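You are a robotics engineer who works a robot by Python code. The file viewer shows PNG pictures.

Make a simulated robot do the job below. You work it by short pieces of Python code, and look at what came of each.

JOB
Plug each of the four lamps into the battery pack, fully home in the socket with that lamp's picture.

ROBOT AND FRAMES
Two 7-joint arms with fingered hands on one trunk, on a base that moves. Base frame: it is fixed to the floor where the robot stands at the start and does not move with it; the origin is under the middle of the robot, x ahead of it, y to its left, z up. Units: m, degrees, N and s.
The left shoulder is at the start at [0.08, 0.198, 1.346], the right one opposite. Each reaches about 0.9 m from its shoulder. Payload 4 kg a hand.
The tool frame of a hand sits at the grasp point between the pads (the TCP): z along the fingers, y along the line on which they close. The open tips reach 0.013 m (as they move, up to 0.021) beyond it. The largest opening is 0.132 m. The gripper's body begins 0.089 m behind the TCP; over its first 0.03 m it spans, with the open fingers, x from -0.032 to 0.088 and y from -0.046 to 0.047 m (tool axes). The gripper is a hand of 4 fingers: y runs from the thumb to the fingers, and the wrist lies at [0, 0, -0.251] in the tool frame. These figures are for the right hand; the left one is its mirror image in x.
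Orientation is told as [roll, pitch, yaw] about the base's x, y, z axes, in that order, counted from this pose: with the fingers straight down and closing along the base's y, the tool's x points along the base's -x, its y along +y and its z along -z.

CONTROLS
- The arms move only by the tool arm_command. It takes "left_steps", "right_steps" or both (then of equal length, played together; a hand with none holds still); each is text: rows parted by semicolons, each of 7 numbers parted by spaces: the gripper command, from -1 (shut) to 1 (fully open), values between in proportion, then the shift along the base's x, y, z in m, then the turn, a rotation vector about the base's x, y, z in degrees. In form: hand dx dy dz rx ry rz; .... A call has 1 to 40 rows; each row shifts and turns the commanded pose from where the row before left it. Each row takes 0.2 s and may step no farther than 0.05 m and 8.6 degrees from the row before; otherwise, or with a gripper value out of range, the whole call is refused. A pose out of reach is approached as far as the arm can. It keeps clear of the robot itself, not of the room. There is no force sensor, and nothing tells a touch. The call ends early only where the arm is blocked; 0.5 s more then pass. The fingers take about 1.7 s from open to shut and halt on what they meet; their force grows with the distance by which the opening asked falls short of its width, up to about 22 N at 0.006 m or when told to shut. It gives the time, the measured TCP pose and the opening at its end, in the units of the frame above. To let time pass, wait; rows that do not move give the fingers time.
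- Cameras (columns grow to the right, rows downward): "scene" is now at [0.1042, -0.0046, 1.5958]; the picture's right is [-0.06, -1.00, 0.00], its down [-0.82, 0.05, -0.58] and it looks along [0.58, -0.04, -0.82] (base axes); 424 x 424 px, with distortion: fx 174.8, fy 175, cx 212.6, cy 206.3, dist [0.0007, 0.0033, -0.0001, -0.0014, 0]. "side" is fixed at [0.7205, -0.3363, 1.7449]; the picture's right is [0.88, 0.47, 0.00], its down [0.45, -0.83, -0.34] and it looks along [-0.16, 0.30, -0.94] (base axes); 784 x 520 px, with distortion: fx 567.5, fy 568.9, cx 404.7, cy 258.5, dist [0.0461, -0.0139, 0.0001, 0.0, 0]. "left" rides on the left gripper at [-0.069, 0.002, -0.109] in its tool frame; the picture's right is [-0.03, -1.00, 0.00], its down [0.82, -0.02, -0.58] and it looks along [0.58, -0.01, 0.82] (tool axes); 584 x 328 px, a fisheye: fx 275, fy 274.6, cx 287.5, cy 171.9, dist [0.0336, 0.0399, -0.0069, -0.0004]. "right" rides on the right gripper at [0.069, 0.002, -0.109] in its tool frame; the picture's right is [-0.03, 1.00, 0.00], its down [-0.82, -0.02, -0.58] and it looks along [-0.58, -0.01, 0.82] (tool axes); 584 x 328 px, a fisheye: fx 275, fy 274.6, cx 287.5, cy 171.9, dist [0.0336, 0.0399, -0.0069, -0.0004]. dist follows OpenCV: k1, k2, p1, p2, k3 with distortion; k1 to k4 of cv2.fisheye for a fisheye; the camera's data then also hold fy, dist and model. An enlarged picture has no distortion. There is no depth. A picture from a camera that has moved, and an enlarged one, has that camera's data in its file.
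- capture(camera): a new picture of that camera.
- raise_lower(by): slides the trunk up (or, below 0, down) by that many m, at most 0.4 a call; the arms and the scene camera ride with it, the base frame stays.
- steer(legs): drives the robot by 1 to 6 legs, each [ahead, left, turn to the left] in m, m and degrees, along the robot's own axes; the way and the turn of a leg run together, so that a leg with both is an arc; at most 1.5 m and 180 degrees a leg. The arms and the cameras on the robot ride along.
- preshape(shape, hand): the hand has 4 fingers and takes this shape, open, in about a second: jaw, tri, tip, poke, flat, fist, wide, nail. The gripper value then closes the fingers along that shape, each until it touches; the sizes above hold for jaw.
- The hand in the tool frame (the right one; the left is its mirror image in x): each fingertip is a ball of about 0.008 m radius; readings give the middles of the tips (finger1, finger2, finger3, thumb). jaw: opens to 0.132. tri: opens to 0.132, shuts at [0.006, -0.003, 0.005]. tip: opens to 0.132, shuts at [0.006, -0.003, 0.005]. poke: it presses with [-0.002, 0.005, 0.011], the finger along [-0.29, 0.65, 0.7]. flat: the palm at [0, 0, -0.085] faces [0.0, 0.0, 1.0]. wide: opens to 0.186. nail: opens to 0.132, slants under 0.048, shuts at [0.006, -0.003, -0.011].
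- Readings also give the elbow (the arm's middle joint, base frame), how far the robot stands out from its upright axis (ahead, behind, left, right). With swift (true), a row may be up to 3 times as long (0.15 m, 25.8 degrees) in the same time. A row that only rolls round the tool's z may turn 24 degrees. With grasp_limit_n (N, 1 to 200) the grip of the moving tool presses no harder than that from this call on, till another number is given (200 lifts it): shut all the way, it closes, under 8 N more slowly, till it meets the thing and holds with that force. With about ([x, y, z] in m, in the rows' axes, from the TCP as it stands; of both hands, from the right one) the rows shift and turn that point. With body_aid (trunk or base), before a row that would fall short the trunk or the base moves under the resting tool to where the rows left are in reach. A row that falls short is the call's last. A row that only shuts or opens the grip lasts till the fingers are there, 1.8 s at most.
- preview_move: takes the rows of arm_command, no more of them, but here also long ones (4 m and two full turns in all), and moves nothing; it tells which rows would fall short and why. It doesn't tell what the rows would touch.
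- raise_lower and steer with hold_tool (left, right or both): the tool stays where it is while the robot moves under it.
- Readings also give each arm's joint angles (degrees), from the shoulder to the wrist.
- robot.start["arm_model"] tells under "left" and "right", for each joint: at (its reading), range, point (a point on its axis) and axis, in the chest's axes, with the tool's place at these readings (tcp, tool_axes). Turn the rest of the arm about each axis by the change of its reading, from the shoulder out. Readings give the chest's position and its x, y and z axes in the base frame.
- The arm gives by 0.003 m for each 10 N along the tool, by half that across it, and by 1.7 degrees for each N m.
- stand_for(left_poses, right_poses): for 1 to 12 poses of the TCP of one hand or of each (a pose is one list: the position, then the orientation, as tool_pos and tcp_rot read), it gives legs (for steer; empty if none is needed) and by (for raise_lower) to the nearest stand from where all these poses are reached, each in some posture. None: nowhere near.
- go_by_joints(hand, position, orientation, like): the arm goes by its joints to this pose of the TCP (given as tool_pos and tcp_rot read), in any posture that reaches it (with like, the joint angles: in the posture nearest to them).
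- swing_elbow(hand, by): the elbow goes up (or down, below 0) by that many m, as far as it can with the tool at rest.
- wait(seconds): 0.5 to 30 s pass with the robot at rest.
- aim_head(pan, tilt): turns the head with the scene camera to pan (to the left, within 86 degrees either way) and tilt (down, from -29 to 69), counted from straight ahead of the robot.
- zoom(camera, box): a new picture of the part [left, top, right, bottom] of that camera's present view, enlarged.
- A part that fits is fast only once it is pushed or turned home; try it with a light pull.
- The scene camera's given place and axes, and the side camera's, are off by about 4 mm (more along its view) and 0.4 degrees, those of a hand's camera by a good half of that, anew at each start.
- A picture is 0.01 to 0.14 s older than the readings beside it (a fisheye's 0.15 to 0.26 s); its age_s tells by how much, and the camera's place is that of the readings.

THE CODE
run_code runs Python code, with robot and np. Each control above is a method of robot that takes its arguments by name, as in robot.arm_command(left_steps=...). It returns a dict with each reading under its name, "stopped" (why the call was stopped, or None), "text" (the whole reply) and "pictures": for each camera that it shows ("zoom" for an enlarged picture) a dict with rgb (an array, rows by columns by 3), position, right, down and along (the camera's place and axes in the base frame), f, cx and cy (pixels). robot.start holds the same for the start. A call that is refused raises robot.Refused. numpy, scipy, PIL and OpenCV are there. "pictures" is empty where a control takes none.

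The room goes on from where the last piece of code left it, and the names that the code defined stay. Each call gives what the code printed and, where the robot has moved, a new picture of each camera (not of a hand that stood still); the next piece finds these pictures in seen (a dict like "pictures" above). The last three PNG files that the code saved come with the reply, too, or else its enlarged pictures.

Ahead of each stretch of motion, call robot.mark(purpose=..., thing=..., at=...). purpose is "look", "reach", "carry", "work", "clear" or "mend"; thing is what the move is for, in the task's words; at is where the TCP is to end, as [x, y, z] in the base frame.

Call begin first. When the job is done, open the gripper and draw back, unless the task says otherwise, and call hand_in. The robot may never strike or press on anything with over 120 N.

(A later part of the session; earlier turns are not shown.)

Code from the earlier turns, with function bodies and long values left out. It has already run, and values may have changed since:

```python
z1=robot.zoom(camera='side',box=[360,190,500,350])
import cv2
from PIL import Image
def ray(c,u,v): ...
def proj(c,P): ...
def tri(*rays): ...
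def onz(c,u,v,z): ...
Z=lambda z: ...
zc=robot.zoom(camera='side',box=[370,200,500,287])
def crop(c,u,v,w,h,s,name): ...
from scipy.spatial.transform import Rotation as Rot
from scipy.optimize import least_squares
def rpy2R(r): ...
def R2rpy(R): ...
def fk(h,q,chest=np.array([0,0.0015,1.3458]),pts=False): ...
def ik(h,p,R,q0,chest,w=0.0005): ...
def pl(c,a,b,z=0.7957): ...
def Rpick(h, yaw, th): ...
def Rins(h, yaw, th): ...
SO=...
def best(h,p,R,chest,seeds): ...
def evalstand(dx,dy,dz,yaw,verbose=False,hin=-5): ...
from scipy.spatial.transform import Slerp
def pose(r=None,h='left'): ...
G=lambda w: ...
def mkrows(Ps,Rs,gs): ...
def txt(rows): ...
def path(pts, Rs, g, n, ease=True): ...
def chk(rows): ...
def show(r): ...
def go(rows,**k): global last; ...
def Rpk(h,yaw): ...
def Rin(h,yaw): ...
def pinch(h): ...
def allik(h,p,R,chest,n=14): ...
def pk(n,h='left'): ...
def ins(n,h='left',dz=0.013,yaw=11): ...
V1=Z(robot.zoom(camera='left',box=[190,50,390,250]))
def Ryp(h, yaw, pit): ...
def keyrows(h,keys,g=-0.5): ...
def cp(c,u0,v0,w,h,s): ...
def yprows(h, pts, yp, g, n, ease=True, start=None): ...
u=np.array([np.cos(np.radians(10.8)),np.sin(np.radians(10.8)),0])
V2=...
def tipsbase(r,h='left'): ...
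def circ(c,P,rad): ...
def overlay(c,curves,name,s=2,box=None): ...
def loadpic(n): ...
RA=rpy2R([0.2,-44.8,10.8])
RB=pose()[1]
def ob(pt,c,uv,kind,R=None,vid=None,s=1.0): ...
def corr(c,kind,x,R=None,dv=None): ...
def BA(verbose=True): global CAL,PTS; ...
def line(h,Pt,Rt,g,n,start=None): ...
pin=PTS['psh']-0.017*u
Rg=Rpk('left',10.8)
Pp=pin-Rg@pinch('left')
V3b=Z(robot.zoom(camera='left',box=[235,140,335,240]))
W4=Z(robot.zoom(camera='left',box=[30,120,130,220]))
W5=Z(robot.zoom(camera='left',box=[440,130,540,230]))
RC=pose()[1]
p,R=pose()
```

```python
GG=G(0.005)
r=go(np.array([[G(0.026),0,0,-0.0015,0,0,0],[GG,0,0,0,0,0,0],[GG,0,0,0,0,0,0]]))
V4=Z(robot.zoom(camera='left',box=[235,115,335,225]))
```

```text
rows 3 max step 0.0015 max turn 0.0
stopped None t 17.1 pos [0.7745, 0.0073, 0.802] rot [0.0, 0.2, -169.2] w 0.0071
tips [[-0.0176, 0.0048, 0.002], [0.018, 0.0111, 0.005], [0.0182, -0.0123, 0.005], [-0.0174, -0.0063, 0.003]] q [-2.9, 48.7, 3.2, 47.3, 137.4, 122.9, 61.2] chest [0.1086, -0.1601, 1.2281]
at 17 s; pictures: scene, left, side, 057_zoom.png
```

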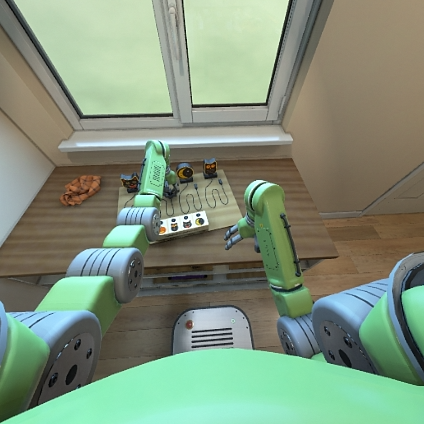

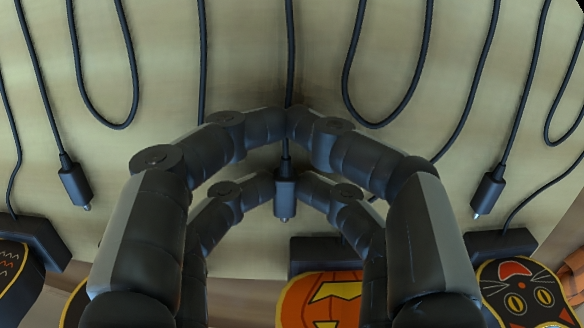

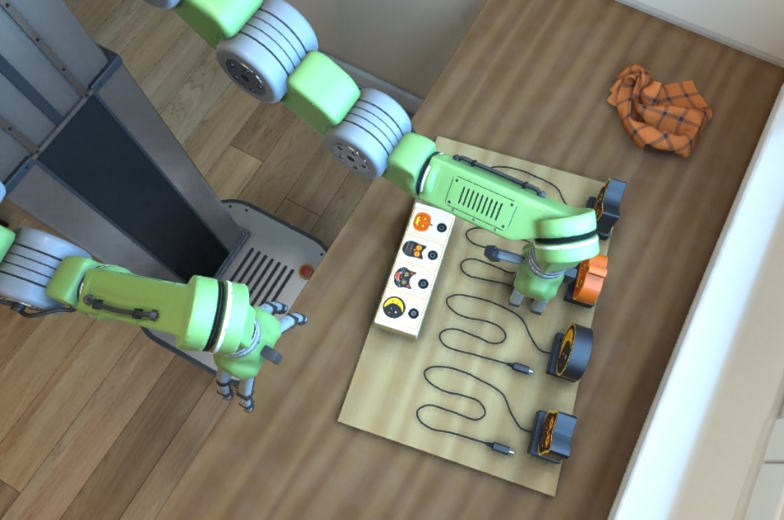

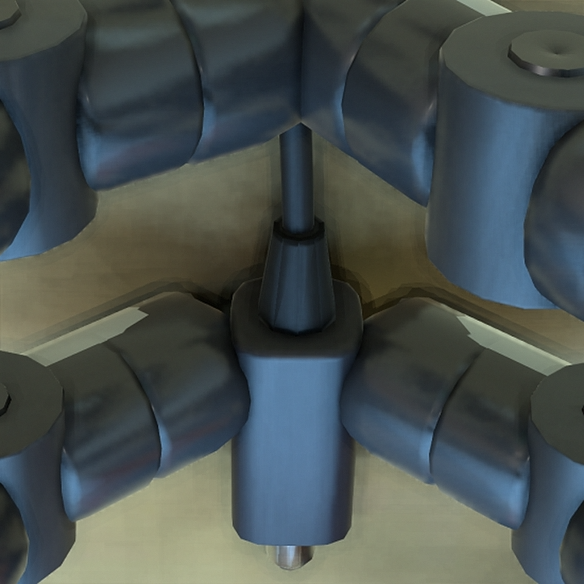

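```python
for n in SO: SO[n]=PTS['s'+n].copy();SO[n][2]=0.8287
HD=10.8
tipT=np.array([0.0465,0,0.006])
Ri=Ryp('left',HD,90)
Ph=SO['pump']+[0,0,0.025]-Ri@tipT;print(Ph)
p,R=pose()
lift=np.array([[GG,0,0,0.006,0,0,0],[GG,0,0,0.010,0,0,0],[GG,0,0,0.014,0,0,0]])
p1=p+[0,0,0.03]
rows=yprows('left',[p1+[-0.02,0,0.035],[0.69,0.02,0.905],[0.62,0.028,0.91],Ph],[(0,190.8,0),(0.35,105,0),(0.72,25,40),(0.88,HD,72),(1,HD,90)],GG,32,start=(p1,R))
rows=np.vstack([lift,rows]);chk(rows)
robot.mark(purpose='carry',thing='plug of the pumpkin lamp',at=[float(x) for x in Ph])
pv=robot.preview_move(left_steps=txt(rows));print(pv['text'])
```

```text
[0.5909 0.0303 0.9002]
rows 35 max step 0.014 max turn 8.49
every row is in reach
left fingertips at the last pose, as now bent (base frame): [[0.592, 0.036, 0.92], [0.594, 0.042, 0.884], [0.599, 0.019, 0.884], [0.595, 0.025, 0.92]]
at 17 s; pictures: scene, side
```

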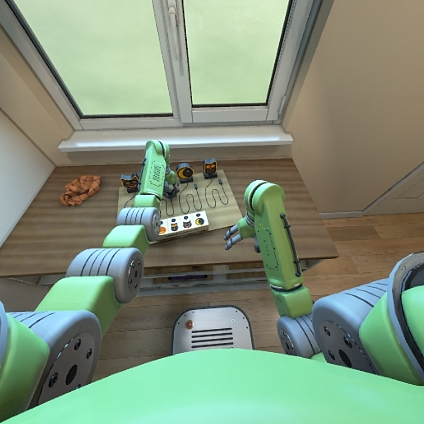

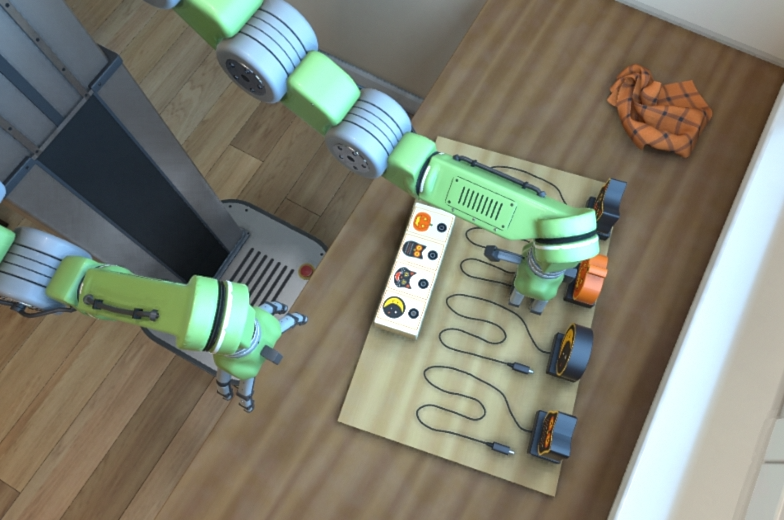

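```python
carry=rows[3:]
r=go(rows[:3])
V5=Z(robot.zoom(camera='left',box=[235,115,335,225]))
```

```text
rows 3 max step 0.014 max turn 0.0
stopped None t 18.2 pos [0.7766, 0.0071, 0.834] rot [0.0, 0.2, -169.2] w 0.0042
tips [[-0.0181, 0.0089, 0.0054], [0.0183, 0.0117, 0.0058], [0.0172, -0.0127, 0.0062], [-0.018, -0.0104, 0.0053]] q [-2.9, 48.2, 6.8, 48.6, 133.1, 129.8, 56.9] chest [0.1085, -0.1602, 1.2281]
at 18 s; pictures: scene, left, side, 062_zoom.png
```

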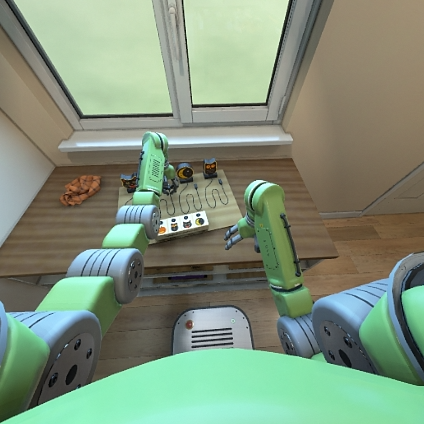

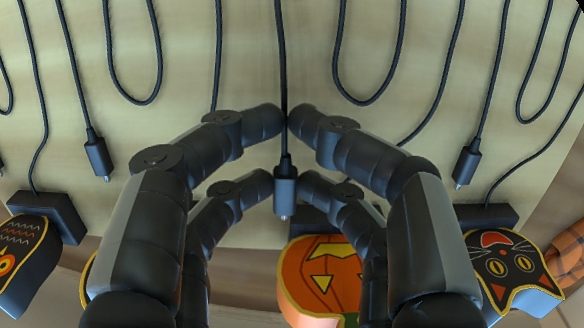

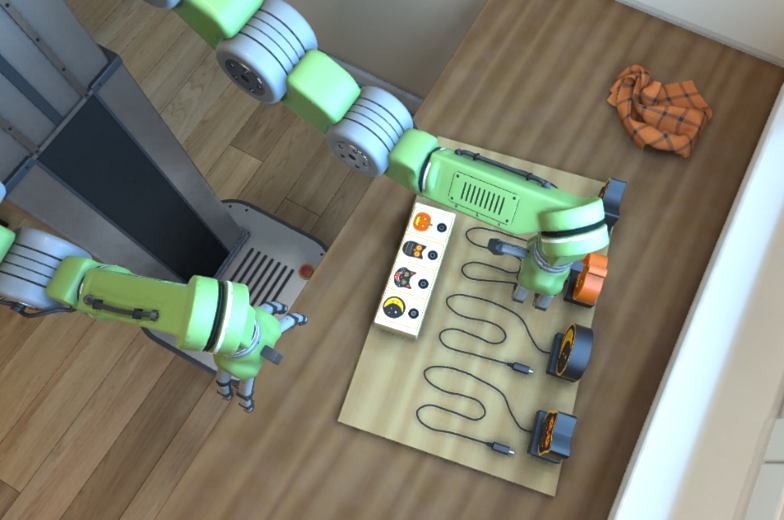

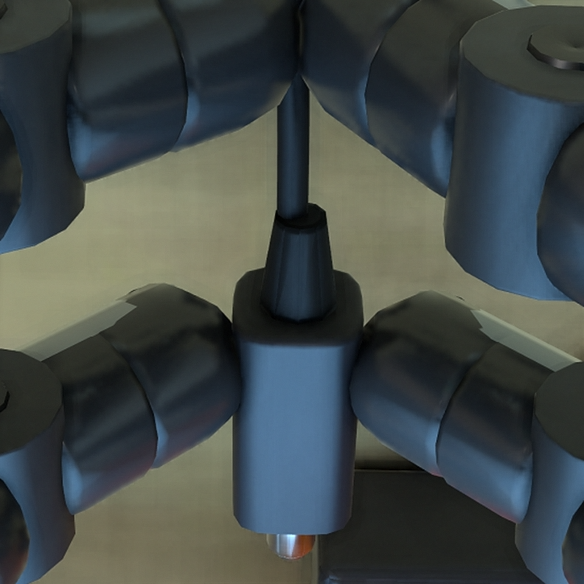

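```python
r=go(carry)
V6=Z(robot.zoom(camera='left',box=[225,140,345,260]))
S6=Z(robot.zoom(camera='side',box=[375,180,505,267]))
```

```text
rows 32 max step 0.0081 max turn 8.49
stopped None t 26.1 pos [0.5906, 0.0309, 0.902] rot [161.9, -89.8, -151.1] w 0.0051
tips [[-0.0178, 0.0109, 0.0053], [0.0184, 0.0102, 0.0047], [0.0179, -0.0111, 0.005], [-0.018, -0.0104, 0.0053]] q [-18.8, -40.0, 17.7, 113.5, 82.8, 34.4, -10.9] chest [0.1055, -0.1595, 1.228]
at 26 s; pictures: scene, left, side, 065_zoom.png, 066_zoom.png
```

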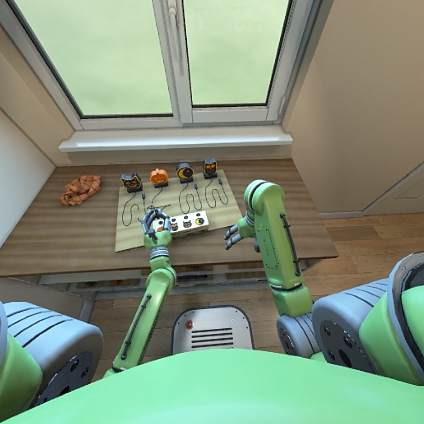

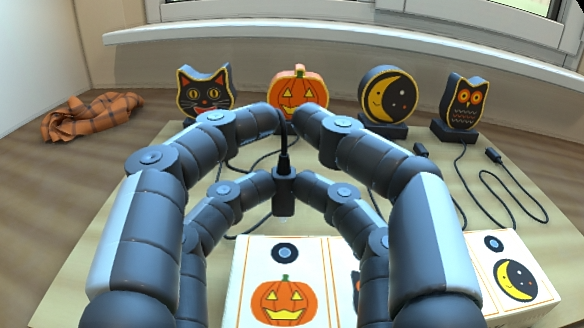

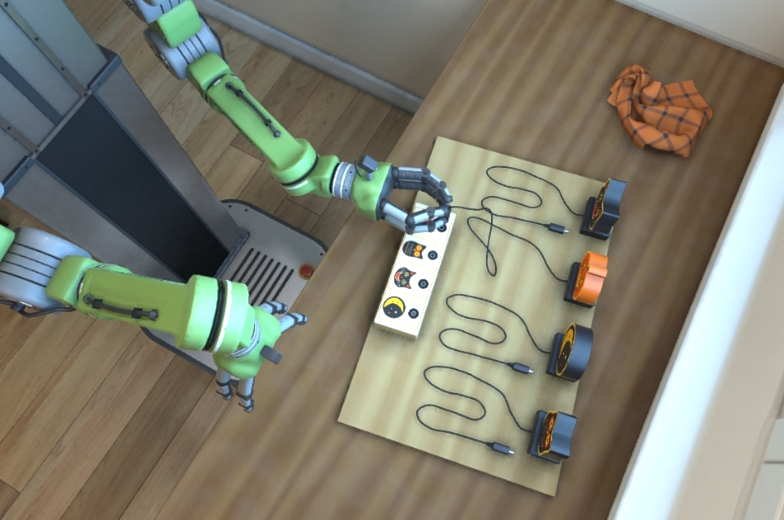

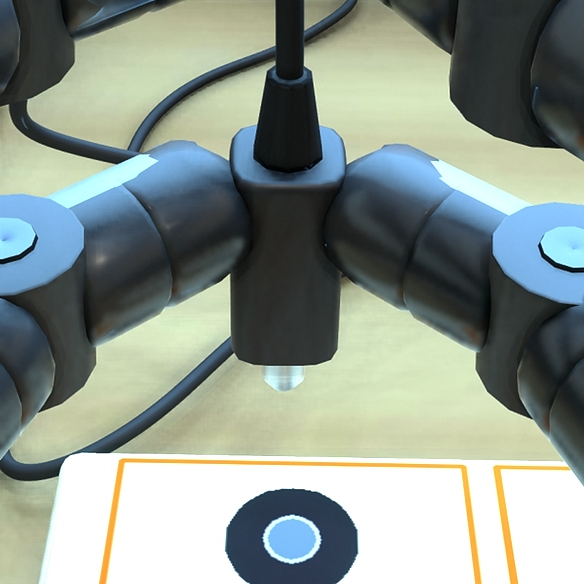

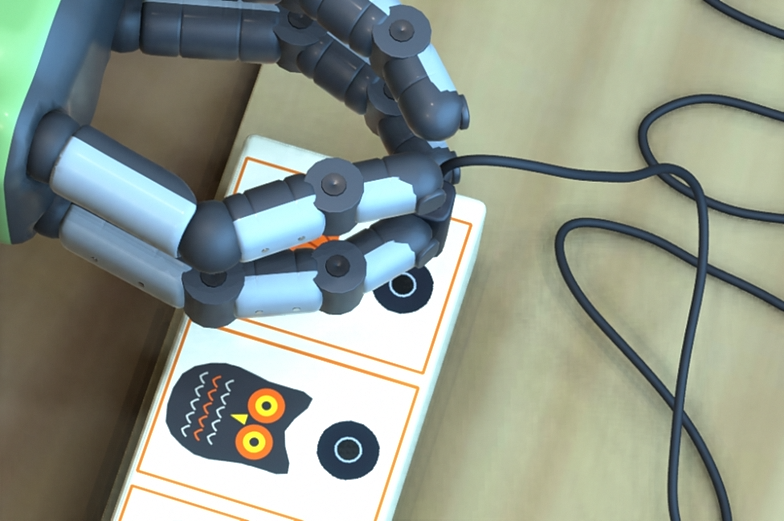

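```python
from scipy.spatial import ConvexHull
from scipy.ndimage import map_coordinates, gaussian_filter
from matplotlib.path import Path as MPath
```

```text
Traceback (most recent call last):
  File "code29", line 4, in <module>
    from matplotlib.path import Path as MPath
ModuleNotFoundError: No module named 'matplotlib'
at 26 s; pictures: none, as the robot has not moved
```

```python
from scipy.optimize import minimize
# plug frame: x toward the tip, origin at the shoulder; y across the pinch; z = tool z
SH=dict(w=0.00635,h=0.00635,rc=0.003,L=0.0258,pl=0.0096,pr=0.00275,rl=0.0103,r1=0.0023,r2=0.0037)
def rsq(w,h,rc,n=6):
    o=[]
    for k,(sy,sz) in enumerate([(1,1),(-1,1),(-1,-1),(1,-1)]):
        for t in np.linspace(0,np.pi/2,n)+k*np.pi/2: o.append([sy*(w-rc)+rc*np.cos(t),sz*(h-rc)+rc*np.sin(t)])
    return np.array(o)
def parts(S_):
    at=lambda x,q:np.c_[np.full(len(q),x),q]
    t=np.linspace(0,2*np.pi,32,endpoint=False);c=np.c_[np.cos(t),np.sin(t)]
    q=rsq(S_['w'],S_['h'],S_['rc']);q2=rsq(S_['w']-.0007,S_['h']-.0007,S_['rc']-.0005)
    body=np.vstack([at(0,q),at(-S_['L']+.0007,q),at(-S_['L'],q2)])
    rel=np.vstack([at(-S_['L'],c*S_['r2']),at(-S_['L']-S_['rl'],c*S_['r1'])])
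    pin=np.vstack([at(0,c*S_['pr'])]+[at(S_['pl']-S_['pr']+S_['pr']*np.sin(a),c*S_['pr']*np.cos(a)) for a in np.linspace(0,1.5,7)])
    return body,rel,pin
def hull2(c,P):
    q=proj(c,P);h=ConvexHull(q).vertices;return q[h],P[h]
def plugcurves(c,O,A,S_=None):
    out=[]
    for P in parts(S_ or SH):
        q,_=hull2(c,O+P@A.T);out.append(np.vstack([q,q[:1]]))
    return out
def outline(c,O,A,S_,step=3):
    # silhouette samples: plug-frame point, normal in the picture, part number
    hs=[];Ps=parts(S_)
    for P in Ps:
        q=proj(c,O+P@A.T);h=ConvexHull(q).vertices;hs.append((q[h],h))
    out=[]
    for k,(q,h) in enumerate(hs):
        for i in range(len(q)):
            j=(i+1)%len(q);d=q[j]-q[i];Ln=np.linalg.norm(d)
            if Ln<0.8: continue
            nrm=np.array([d[1],-d[0]])/Ln;n=max(1,int(Ln/step))
            for s in (np.arange(n)+.5)/n:
                x=q[i]+s*d
                ins_=[cv2.pointPolygonTest(hs[m_][0].astype(np.float32),(float(x[0]),float(x[1])),True)>-3 for m_ in range(3)]
                if k==0 and ins_[1]: continue
                if k==2 and ins_[0]: continue
                out.append((k,h[i],h[j],s,nrm))
    return out
def samp(c,O,A,S_,ol):
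    Ps=parts(S_);X=np.array([Ps[k][i]*(1-s)+Ps[k][j]*s for k,i,j,s,n in ol]);return X,proj(c,O+X@A.T)
def edges(c,q,N,rad,sig=0.8):
    im=np.log(c['rgb'].astype(float)+12);im=np.stack([gaussian_filter(im[...,k],sig) for k in range(3)])
    t=np.arange(-rad,rad+.01,.25);pts=q[:,None]+t[None,:,None]*N[:,None]
    pr=np.stack([map_coordinates(im[k],[pts[...,1],pts[...,0]],order=1,mode='nearest') for k in range(3)],-1)
    g=np.linalg.norm(pr[:,4:]-pr[:,:-4],axis=-1);tt=t[2:-2]
    g=g*(1-0.35*(tt/rad)**2)
    i=g.argmax(1);return q+tt[i][:,None]*N,g.max(1)
def fitplug(views,O,A,S_,free=(),skip=None,rads=(7,5,3,2.5),prior=(.003,.003,.003,.03,.08,.08),thr=0.05,verbose=True):
    # views: list of corrected cameras; returns O,A,shape
    O0,A0=O.copy(),A.copy();S_=dict(S_);x=np.r_[np.zeros(6),[S_[k] for k in free]];xs0=x.copy()
    def un(x):
        s=dict(S_);s.update(dict(zip(free,x[6:])));return O0+A0@x[:3],A0@Rot.from_rotvec(x[3:6]).as_matrix(),s
    for rad in rads:
        O,A,s=un(x);D=[]
        for c in views:
            ol=outline(c,O,A,s);X,q=samp(c,O,A,s,ol);N=np.array([o[4] for o in ol])
            e,g=edges(c,q,N,rad);H,W=c['rgb'].shape[:2]
            ok=(g>thr)&(q[:,0]>4)&(q[:,1]>4)&(q[:,0]<W-4)&(q[:,1]<H-4)
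            if skip: ok&=~skip(X,np.array([o[0] for o in ol]))
            D.append((c,[o for o,k in zip(ol,ok) if k],e[ok],N[ok]))
        def f(x):
            O,A,s=un(x);r=[((samp(c,O,A,s,ol)[1]-e)*N).sum(1)/0.7 for c,ol,e,N in D]
            return np.r_[np.concatenate(r),x[:6]/np.array(prior),(x[6:]-xs0[6:])/0.001]
        sol=least_squares(f,x,x_scale=np.r_[[.001]*3,[.02]*3,[.001]*len(free)],loss='cauchy',f_scale=1.0);x=sol.x
    O,A,s=un(x)
    if verbose: print('n',len(sol.fun),'med res px',np.median(np.abs(sol.fun))*.7)
    return O,A,s,D
CL=lambda c,R:corr(c,'left',CAL['left'],R)
A0=Rpk('left',10.8);O0=PTS['psh'].copy();O0[2]=0.7965
c3=CL(V3b,RC)
O,A,SH2,D=fitplug([c3],O0,A0,SH,free=('w','rc','L','pl','rl','r1','r2','pr','h'),prior=(.002,.002,.00005,.005,.003,.02))
print(O,{k:round(v*1000,2) for k,v in SH2.items()},Rot.from_matrix(A0.T@A).as_rotvec(degrees=True))
overlay(c3,plugcurves(c3,O,A,SH2),'a.png',s=2,box=(150,40,420,480))
for nm,cc,R_ in (('b.png',V1,RA),('c.png',V2,RB)):
    c_=CL(cc,R_);q=proj(c_,O)[0].astype(int)
    overlay(c_,plugcurves(c_,O,A,SH2),nm,s=3,box=(q[0]-80,q[1]-(60 if nm=='b.png' else 200),q[0]+80,q[1]+(170 if nm=='b.png' else 60)))
```

```text
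n 372 med res px 0.26858195558185644
[0.8108 0.0138 0.7965] {'w': np.float64(6.18), 'h': np.float64(7.32), 'rc': np.float64(3.56), 'L': np.float64(24.72), 'pl': np.float64(9.99), 'pr': np.float64(2.43), 'rl': np.float64(11.08), 'r1': np.float64(2.05), 'r2': np.float64(3.81)} [0.0161 1.4797 0.4365]
at 26 s; pictures: a.png, b.png, c.png
```

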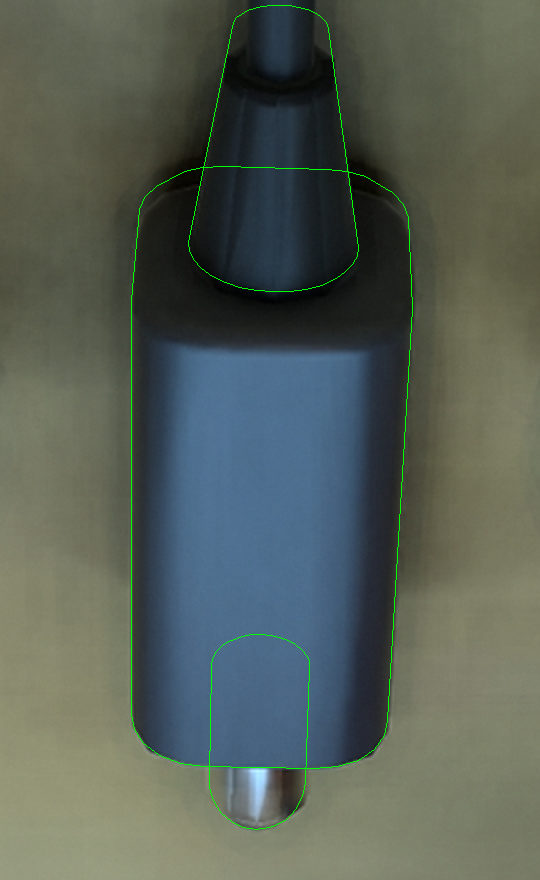

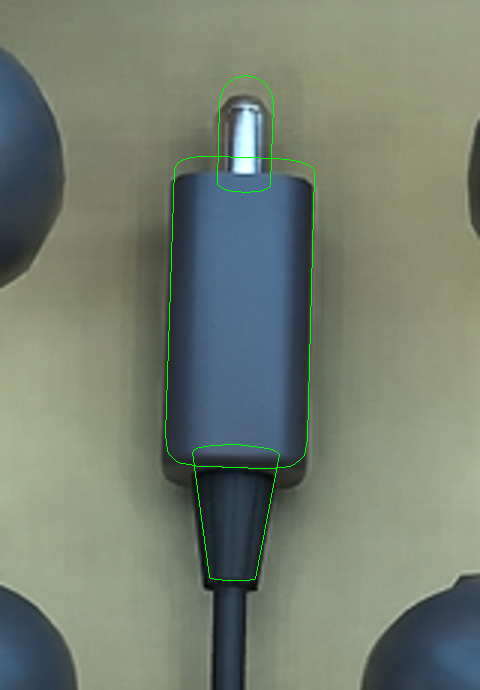

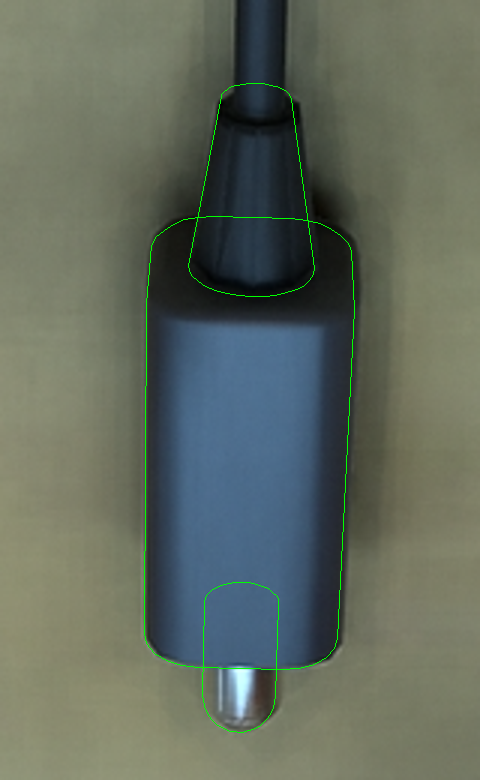

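```python
cr=robot.capture(camera='right')['pictures']['right']
p,R=pose();tipw=p+R@tipT
print(proj(cr,tipw),proj(seen['scene'],tipw),proj(cr,SO['pump']))
V7=Z(robot.zoom(camera='left',box=[235,140,335,240]))
R7=Z(robot.zoom(camera='right',box=[500,150,584,250]))
q=proj(seen['scene'],tipw)[0]
H7=Z(robot.zoom(camera='scene',box=[int(q[0]-35),int(q[1]-35),int(q[0]+35),int(q[1]+35)]))
```

```text
[[574.8931 235.2686]] [[159.3037 219.16  ]] [[561.2592 220.1562]]
at 26 s; pictures: 069_zoom.png, 070_zoom.png, 071_zoom.png
```

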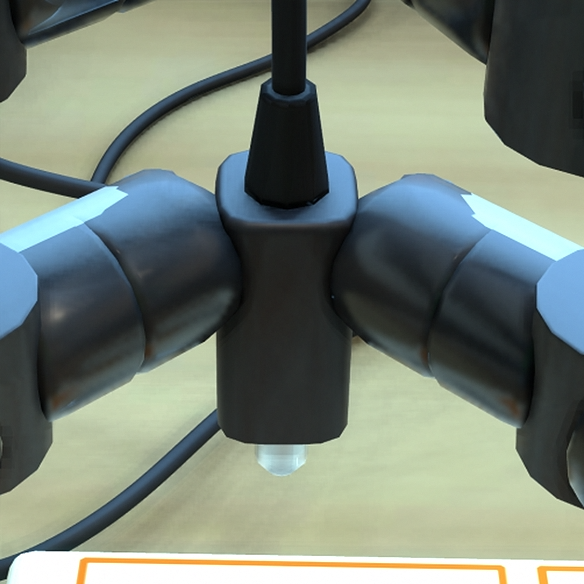

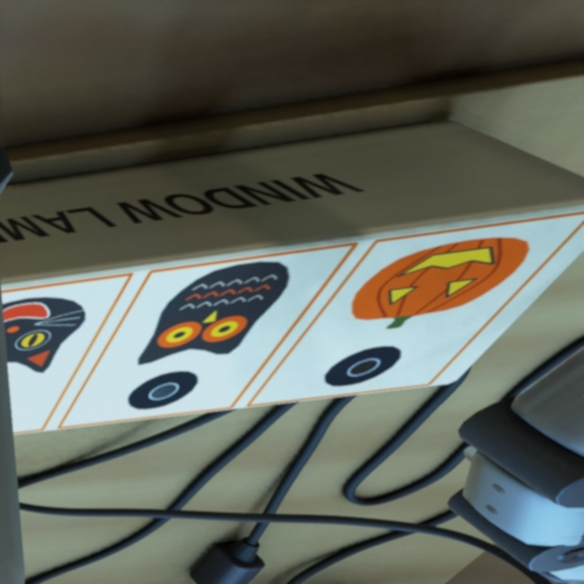

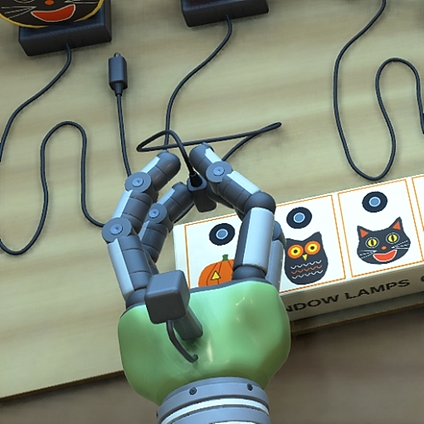

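```python
def ringfit(c,P,r0=0.00885,show=None):
    # centre of the dark socket disc from its outer edge; returns pixel centre, 3D centre by size, diameter on plane z=P[2]
    P=np.array(P,float);t=np.linspace(0,2*np.pi,90,endpoint=False);C=np.c_[np.cos(t),np.sin(t),0*t]
    g=c['rgb'].astype(float).mean(2);g=gaussian_filter(g,0.6);r=r0
    for it,rad in enumerate((.0035,.002,.0012)):
        s=np.linspace(-rad,rad,81);pts=[];
        for d in C:
            q=proj(c,P+np.outer(r+s,d));v=map_coordinates(g,[q[:,1],q[:,0]],order=1,cval=np.nan)
            if np.isnan(v).any(): continue
            lo,hi=np.median(v[:12]),np.median(v[-8:])
            if hi-lo<60: continue
            k=np.where(v>(lo+hi)/2)[0];k=k[k>12]
            if len(k)==0: continue
            k=k[0];fr=((lo+hi)/2-v[k-1])/(v[k]-v[k-1]+1e-9);pts.append(P+(r+s[k-1]+np.clip(fr,0,1)*(s[1]-s[0]))*d)
        pts=np.array(pts)
        sol=least_squares(lambda x:(np.linalg.norm(pts[:,:2]-x[:2],axis=1)-x[2])*1e4,[P[0],P[1],r],loss='cauchy',x_scale=1e-3)
        P=np.array([sol.x[0],sol.x[1],P[2]]);r=sol.x[2]
    if show:
        q=proj(c,P)[0].astype(int);overlay(c,[proj(c,P+r*np.vstack([C,C[:1]])),proj(c,P)],show,s=3,box=(q[0]-110,q[1]-90,q[0]+110,q[1]+90))
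    return P,r,len(pts)
RD=pose()[1]
V8=Z(robot.zoom(camera='left',box=[235,190,335,290]));c8=CL(V8,RD)
V9=Z(robot.zoom(camera='left',box=[445,195,545,295]));c9=CL(V9,RD)
print('hand pump',ringfit(c8,SO['pump'],show='a.png'))
print('hand moon',ringfit(c9,SO['moon']))
cs=corr(Z(zc),'side',CAL['side']);cs1=corr(Z(z1),'side',CAL['side'])
for n in SO: print('side',n,ringfit(cs1,SO[n]))
print('side6',ringfit(cs,SO['pump']),ringfit(cs,SO['owl']))
p,R=pose();c7=CL(V7,RD)
skip=lambda X,k:(k==0)&(X[:,0]<-0.008)&(X[:,0]>-0.0225)&(np.abs(X[:,1])>0.004)
SH=dict(w=0.00625,h=0.00625,rc=0.003,L=0.026,pl=0.0095,pr=0.00275,rl=0.010,r1=0.0025,r2=0.0038)
O,A,SH3,D=fitplug([c7],p+R@[0.0359,0.0003,0.0052],R,SH,free=('w','rc','L','pl','rl','r1','r2','pr','h'),skip=skip,prior=(.0005,.002,.0003,.02,.005,.03))
print((O-p)@R,{k:round(float(v)*1000,2) for k,v in SH3.items()},Rot.from_matrix(R.T@A).as_rotvec(degrees=True))
overlay(c7,plugcurves(c7,O,A,SH3),'b.png',s=2,box=(150,50,420,500))
```

```text
hand pump (array([0.5944, 0.0294, 0.8287]), np.float64(0.008917895198673703), 90)
hand moon (array([ 0.6243, -0.1289,  0.8287]), np.float64(0.009001601287594061), 90)
side pump (array([0.5968, 0.031 , 0.8287]), np.float64(0.008836602371202085), 90)
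side owl (array([ 0.6064, -0.022 ,  0.8287]), np.float64(0.008842235169226848), 90)
side cat (array([ 0.616 , -0.0749,  0.8287]), np.float64(0.008848845518475736), 90)
side moon (array([ 0.6257, -0.1279,  0.8287]), np.float64(0.008854277708666543), 90)
side6 (array([0.5969, 0.031 , 0.8287]), np.float64(0.008936594694434788), 90) (array([ 0.6066, -0.022 ,  0.8287]), np.float64(0.008929996073266357), 90)
n 287 med res px 0.23297914219630908
[ 0.037  -0.0006  0.0051] {'w': 6.28, 'h': 6.05, 'rc': 3.57, 'L': 25.73, 'pl': 8.94, 'pr': 2.27, 'rl': 12.06, 'r1': 1.97, 'r2': 3.74} [-1.0861  2.4896 -0.1864]
at 26 s; pictures: a.png, b.png
```

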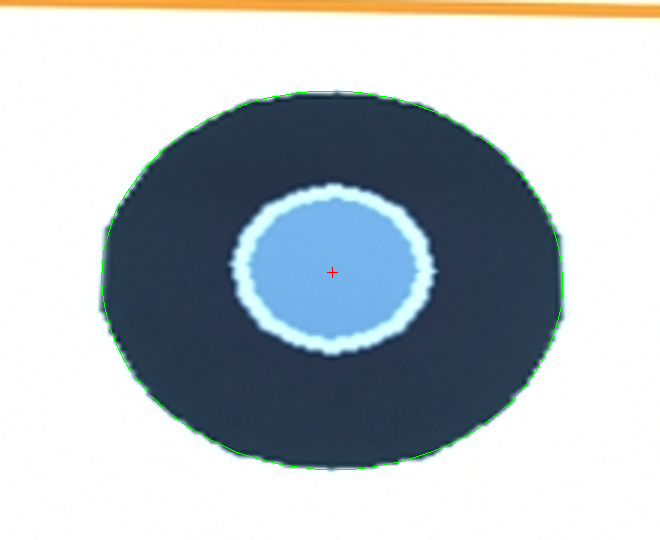

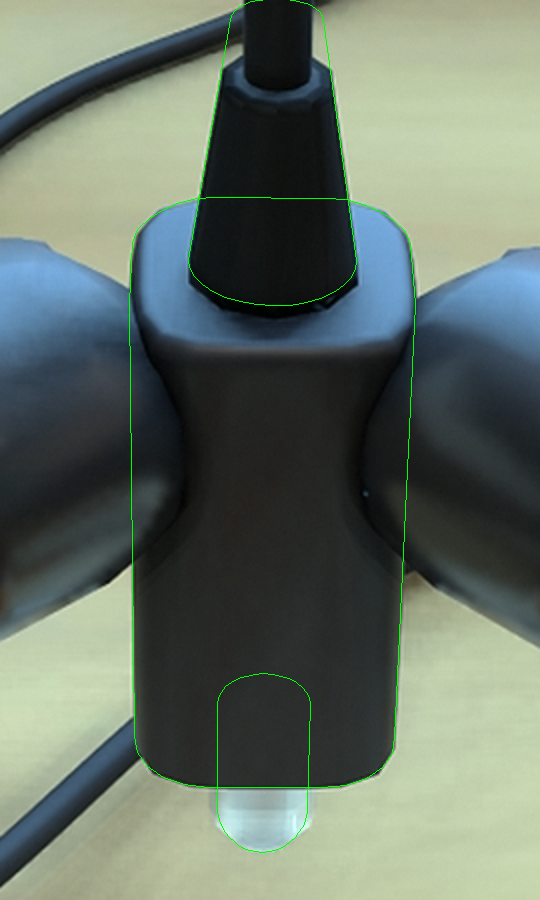

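```python
Ps,rr,_=ringfit(c8,[0.595,0.0296,0.8278]);print(Ps,rr)
tipT=np.array([0.046,-0.0006,0.005])
p,R=pose();print('tip now',p+R@tipT)
Pt=Ps+[0,0,0.0045]-Ri@tipT
r=go(line('left',Pt,Ri,GG,3))
p,R=pose();print(Pt,'tip',p+R@tipT)
V10=Z(robot.zoom(camera='left',box=[235,150,335,250]))
cr=robot.capture(camera='right')['pictures']['right']
R10=Z(robot.zoom(camera='right',box=[524,190,584,250]))
```

```text
[0.5951 0.0295 0.8278] 0.008974758211788607
tip now [0.5958 0.0313 0.856 ]
rows 3 max step 0.0113 max turn 0.1
stopped None t 27.2 pos [0.5915, 0.0285, 0.8786] rot [-37.0, -89.5, 47.7] w 0.0049
tips [[-0.0178, 0.0109, 0.0053], [0.0184, 0.0102, 0.0047], [0.0178, -0.0123, 0.0064], [-0.018, -0.0104, 0.0053]] q [-19.7, -37.8, 14.9, 110.9, 78.1, 35.5, -5.4] chest [0.1055, -0.1596, 1.228]
[0.5901 0.0292 0.8783] tip [0.5963 0.0285 0.8326]
at 27 s; pictures: scene, left, side, 075_zoom.png, 077_zoom.png
```

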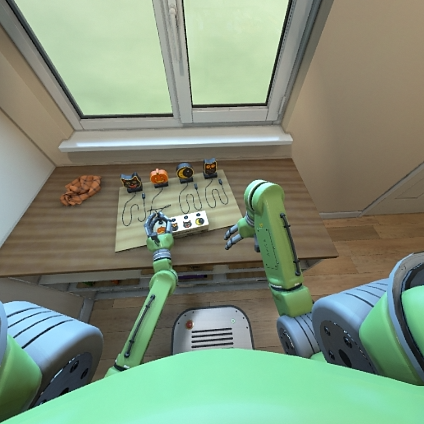

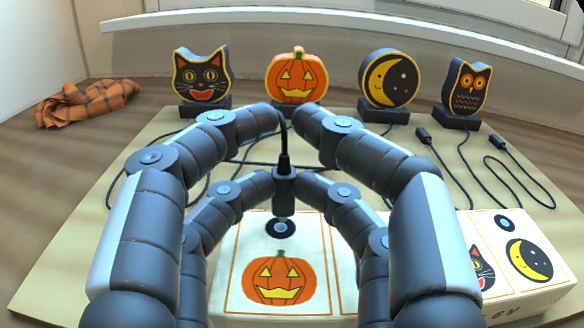

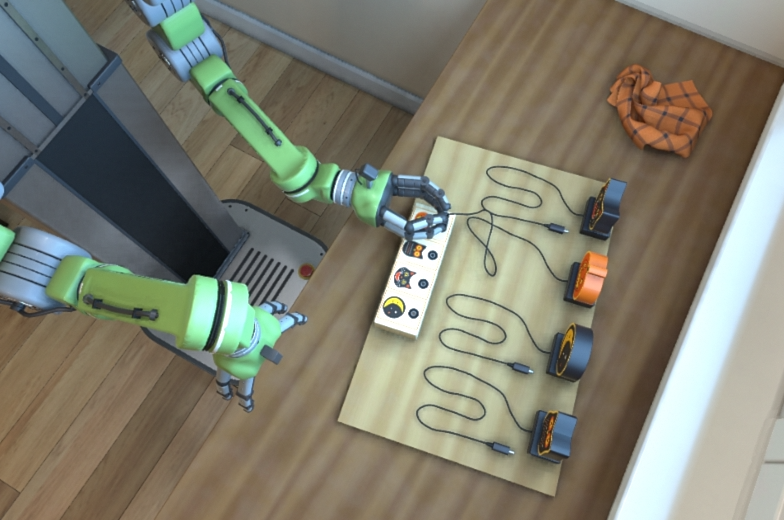

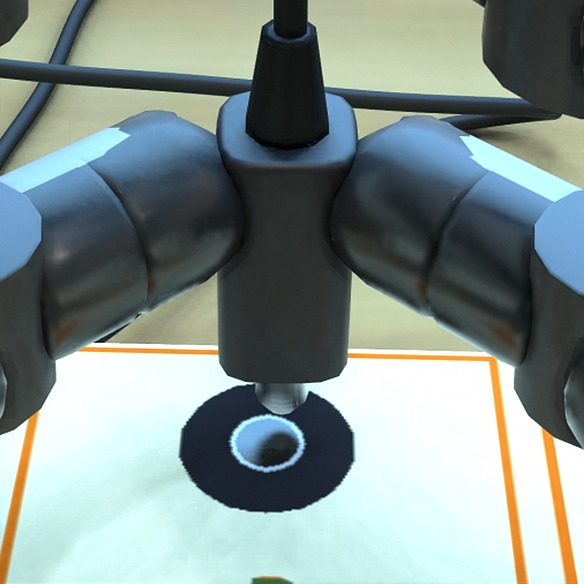

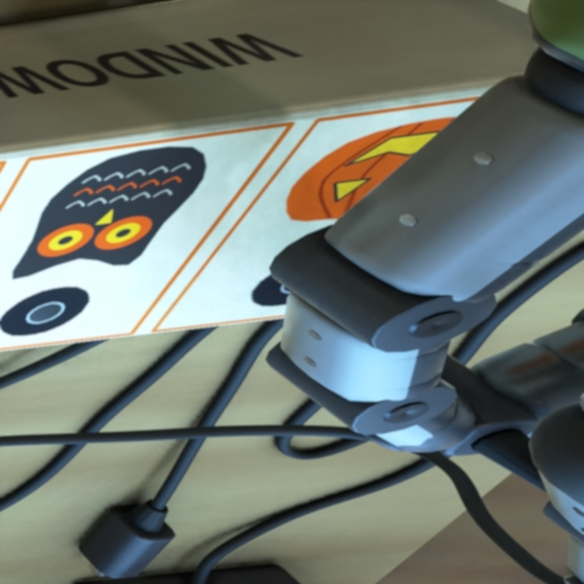

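```python
RE=pose()[1];p,R=pose();c10=CL(V10,RE)
def bysize(c,P,r_true=0.009,show=None):
    P,r,n=ringfit(c,P);o=np.array(c['position']);P=o+(P-o)*r_true/r
    P,r,n=ringfit(c,P,show=show);return P,r,n
for z in (0.8268,0.8278,0.8288):
    P,rr,n=ringfit(c10,[0.595,0.0296,z]);print(P,rr,n,'tool',(P-p)@R)
P,rr,n=bysize(c10,Ps,show='a.png');print('by size',P,rr,(P-p)@R)
print('by size, earlier',bysize(c8,Ps))
# tip ball centre from its outline
o,d=ray(c10,281,388);
for zt in (0.004,0.005,0.006):
    ot=(o-p)@R;dt=d@R;print(zt,ot+dt*(zt-ot[2])/dt[2])
crop(V10,275,420,100,100,4,'b.png')
```

```text
[0.5961 0.0298 0.8268] 0.009043620918054737 79 tool [0.0518 0.0007 0.0051]
[0.5952 0.0296 0.8278] 0.00896841897895686 79 tool [0.0508 0.0007 0.0042]
[0.5943 0.0294 0.8288] 0.008893217029822155 79 tool [0.0498 0.0006 0.0032]
by size [0.5956 0.0297 0.8274] 0.009000002777972641 [0.0512 0.0007 0.0046]
by size, earlier (array([0.5954, 0.0296, 0.8274]), np.float64(0.008999986604797408), 90)
0.004 [ 0.0425 -0.0007  0.004 ]
0.005 [ 0.0435 -0.0007  0.005 ]
0.006 [ 0.0445 -0.0007  0.006 ]
at 27 s; pictures: a.png, b.png
```

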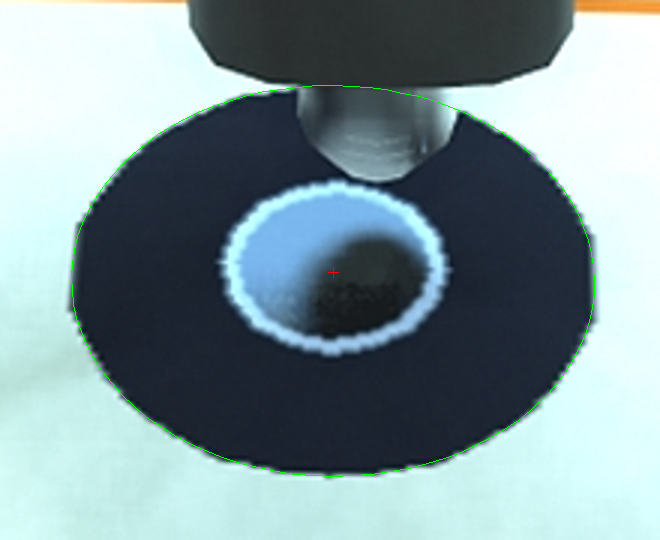

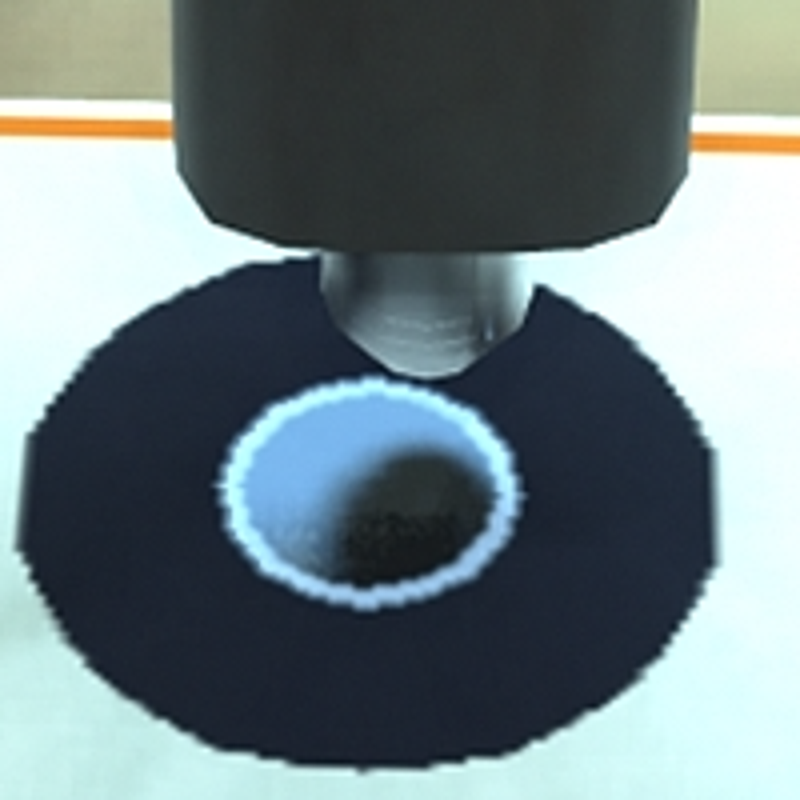

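```python
SO['pump']=np.array([0.5955,0.0296,0.8274])
robot.mark(purpose='work',thing='pumpkin plug into the pumpkin socket',at=[0.591,0.030,0.863])
p,R=pose();lat=R@np.array([0,0.0014,-0.0004]);lat[2]=0
rows=[[GG,*(lat+[0,0,-0.0015]),0,0,0],[GG,0,0,-0.002,0,0,0]]+[[GG,0,0,-0.0028,0,0,0]]*4
r=go(np.array(rows))
V11=Z(robot.zoom(camera='left',box=[235,130,335,230]))
```

```text
rows 6 max step 0.0028 max turn 0.0
stopped None t 28.8 pos [0.5893, 0.0281, 0.8668] rot [-85.3, -89.7, 96.1] w 0.005
tips [[-0.0178, 0.0109, 0.0053], [0.0184, 0.0102, 0.0047], [0.0191, -0.0115, 0.0051], [-0.018, -0.0104, 0.0053]] q [-19.1, -36.5, 12.8, 109.6, 74.0, 35.1, -0.6] chest [0.1039, -0.1596, 1.2294]
at 29 s; pictures: scene, left, side, 080_zoom.png
```

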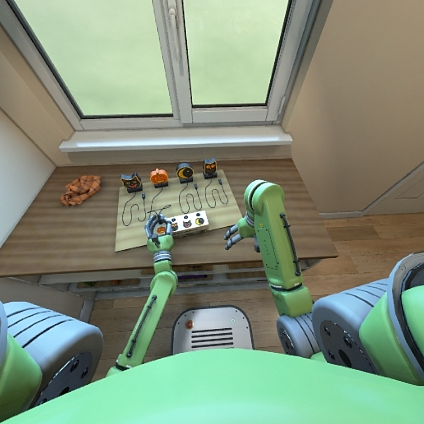

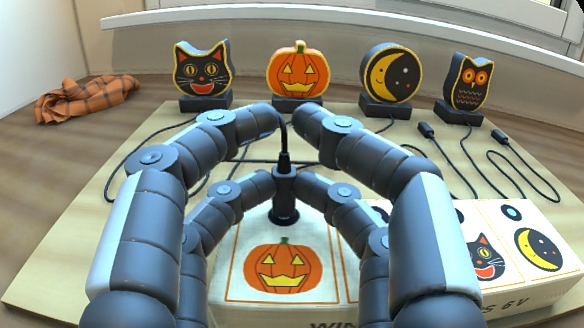

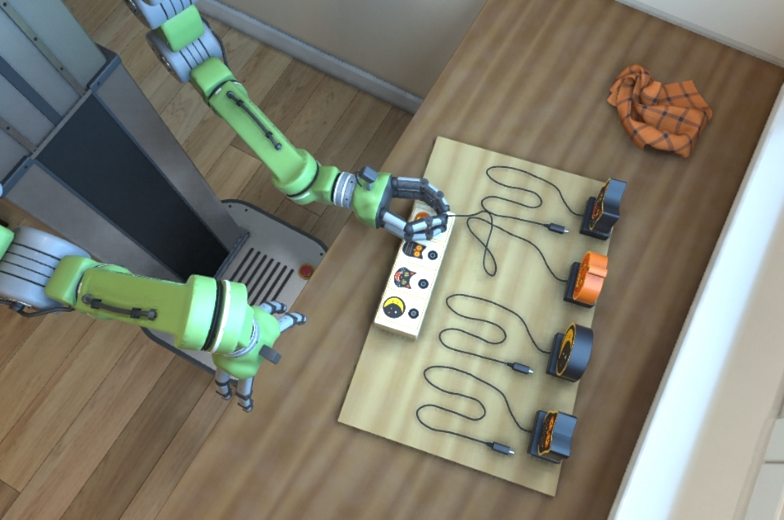

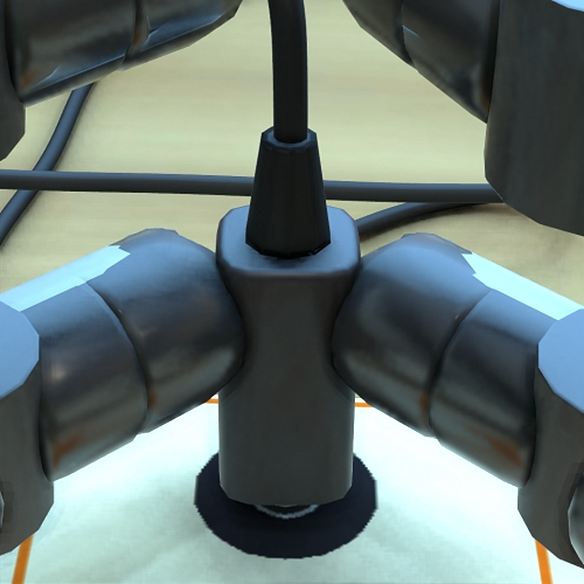

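```python
def socktool(Vz,n,h='left',show=None):
    p,R=pose(h=h);c=corr(Vz,h,CAL[h],R);P,rr,k=bysize(c,SO[n],show=show);P2,r2,_=ringfit(c,SO[n])
    print('socket by size',P,k,'tool',(P-p)@R,'| on plane',P2,round(r2,5),'tool',(P2-p)@R);return (P-p)@R
socktool(V11,'pump')
r=go(np.array([[GG,0,0,-0.002,0,0,0]]*2+[[GG,0,0,0,0,0,0]]))
V12=Z(robot.zoom(camera='left',box=[235,130,335,230]))
socktool(V12,'pump')
```

```text
socket by size [0.595  0.0285 0.826 ] 69 tool [ 0.0408 -0.0005  0.0057] | on plane [0.5935 0.0282 0.8274] 0.00888 tool [ 0.0394 -0.0005  0.0042]
rows 3 max step 0.002 max turn 0.0
stopped None t 29.5 pos [0.5879, 0.0288, 0.8653] rot [-108.6, -89.6, 119.3] w 0.005
tips [[-0.0178, 0.0109, 0.0053], [0.0184, 0.0102, 0.0047], [0.0191, -0.0115, 0.0051], [-0.018, -0.0104, 0.0053]] q [-19.2, -36.2, 12.4, 109.2, 72.9, 35.3, 0.6] chest [0.1037, -0.1607, 1.2293]
socket by size [0.5942 0.0299 0.8269] 69 tool [0.0384 0.0001 0.0063] | on plane [0.5937 0.0298 0.8274] 0.00896 tool [0.0379 0.0001 0.0058]
at 30 s; pictures: scene, left, side, 083_zoom.png
```

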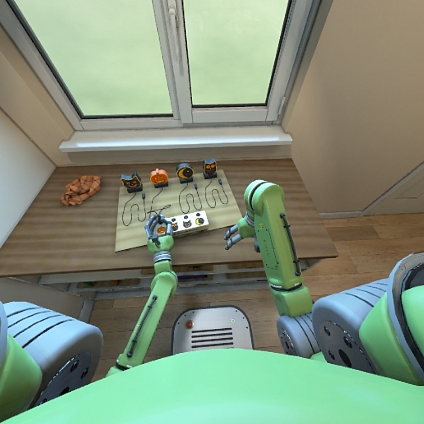

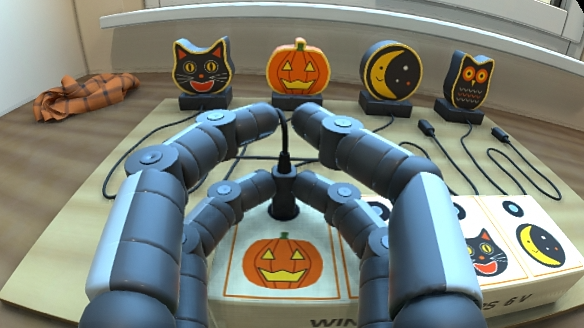

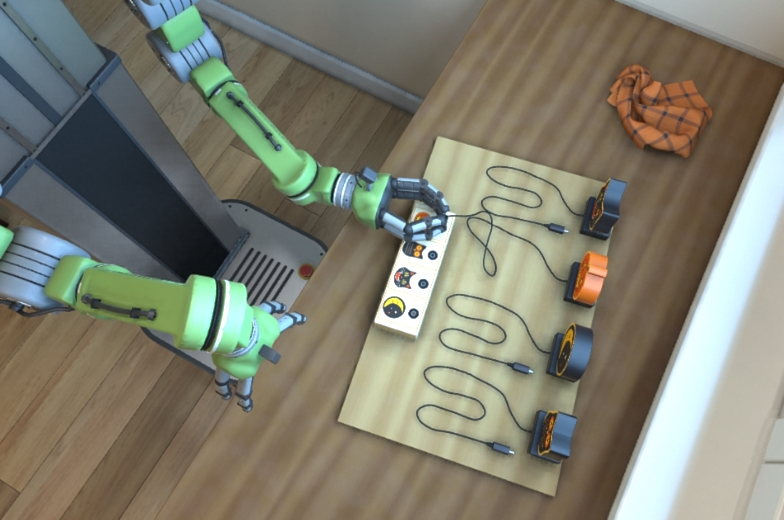

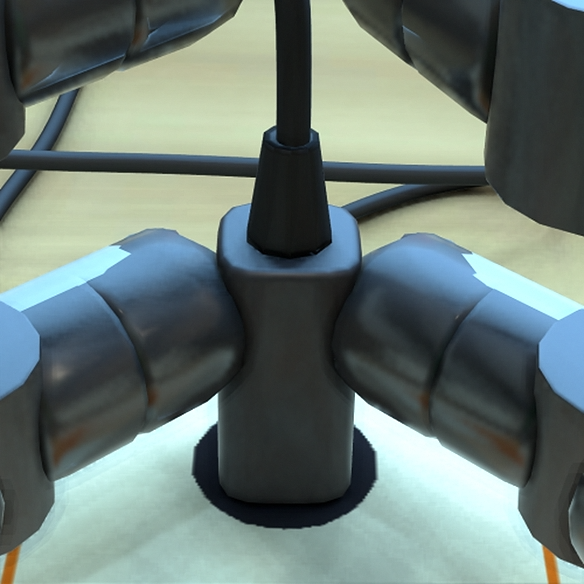

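```python
def gap(Vz,n,uv,h='left',hh=0.0062):
    p,R=pose(h=h);c=corr(Vz,h,CAL[h],R);P,rr,k=bysize(c,SO[n]);o,d=ray(c,*uv)
    f=R[:,2].copy();f[2]=0;f/=np.linalg.norm(f)
    t=((P-o)@f-hh)/(d@f);E=o+d*t;print('gap mm',round((E[2]-P[2])*1000,2));return E[2]-P[2]
gap(V12,'pump',(285,503))
Sx=corr(Z(robot.zoom(camera='side',box=[360,190,500,350])),'side',CAL['side'])
for n in('cat','moon'):print(n,ringfit(Sx,[*SO[n][:2],0.8287])[0],ringfit(cs1,[*SO[n][:2],0.8287])[0])
crop(V12,285,480,110,70,4,'a.png')
R12=Z(robot.zoom(camera='right',box=[524,190,584,250]))
Image.fromarray(R12['rgb']).save('b.png')
```

```text
gap mm 0.56
cat [ 0.6161 -0.0749  0.8287] [ 0.616  -0.0749  0.8287]
moon [ 0.6257 -0.1279  0.8287] [ 0.6257 -0.1279  0.8287]
at 30 s; pictures: a.png, b.png
```

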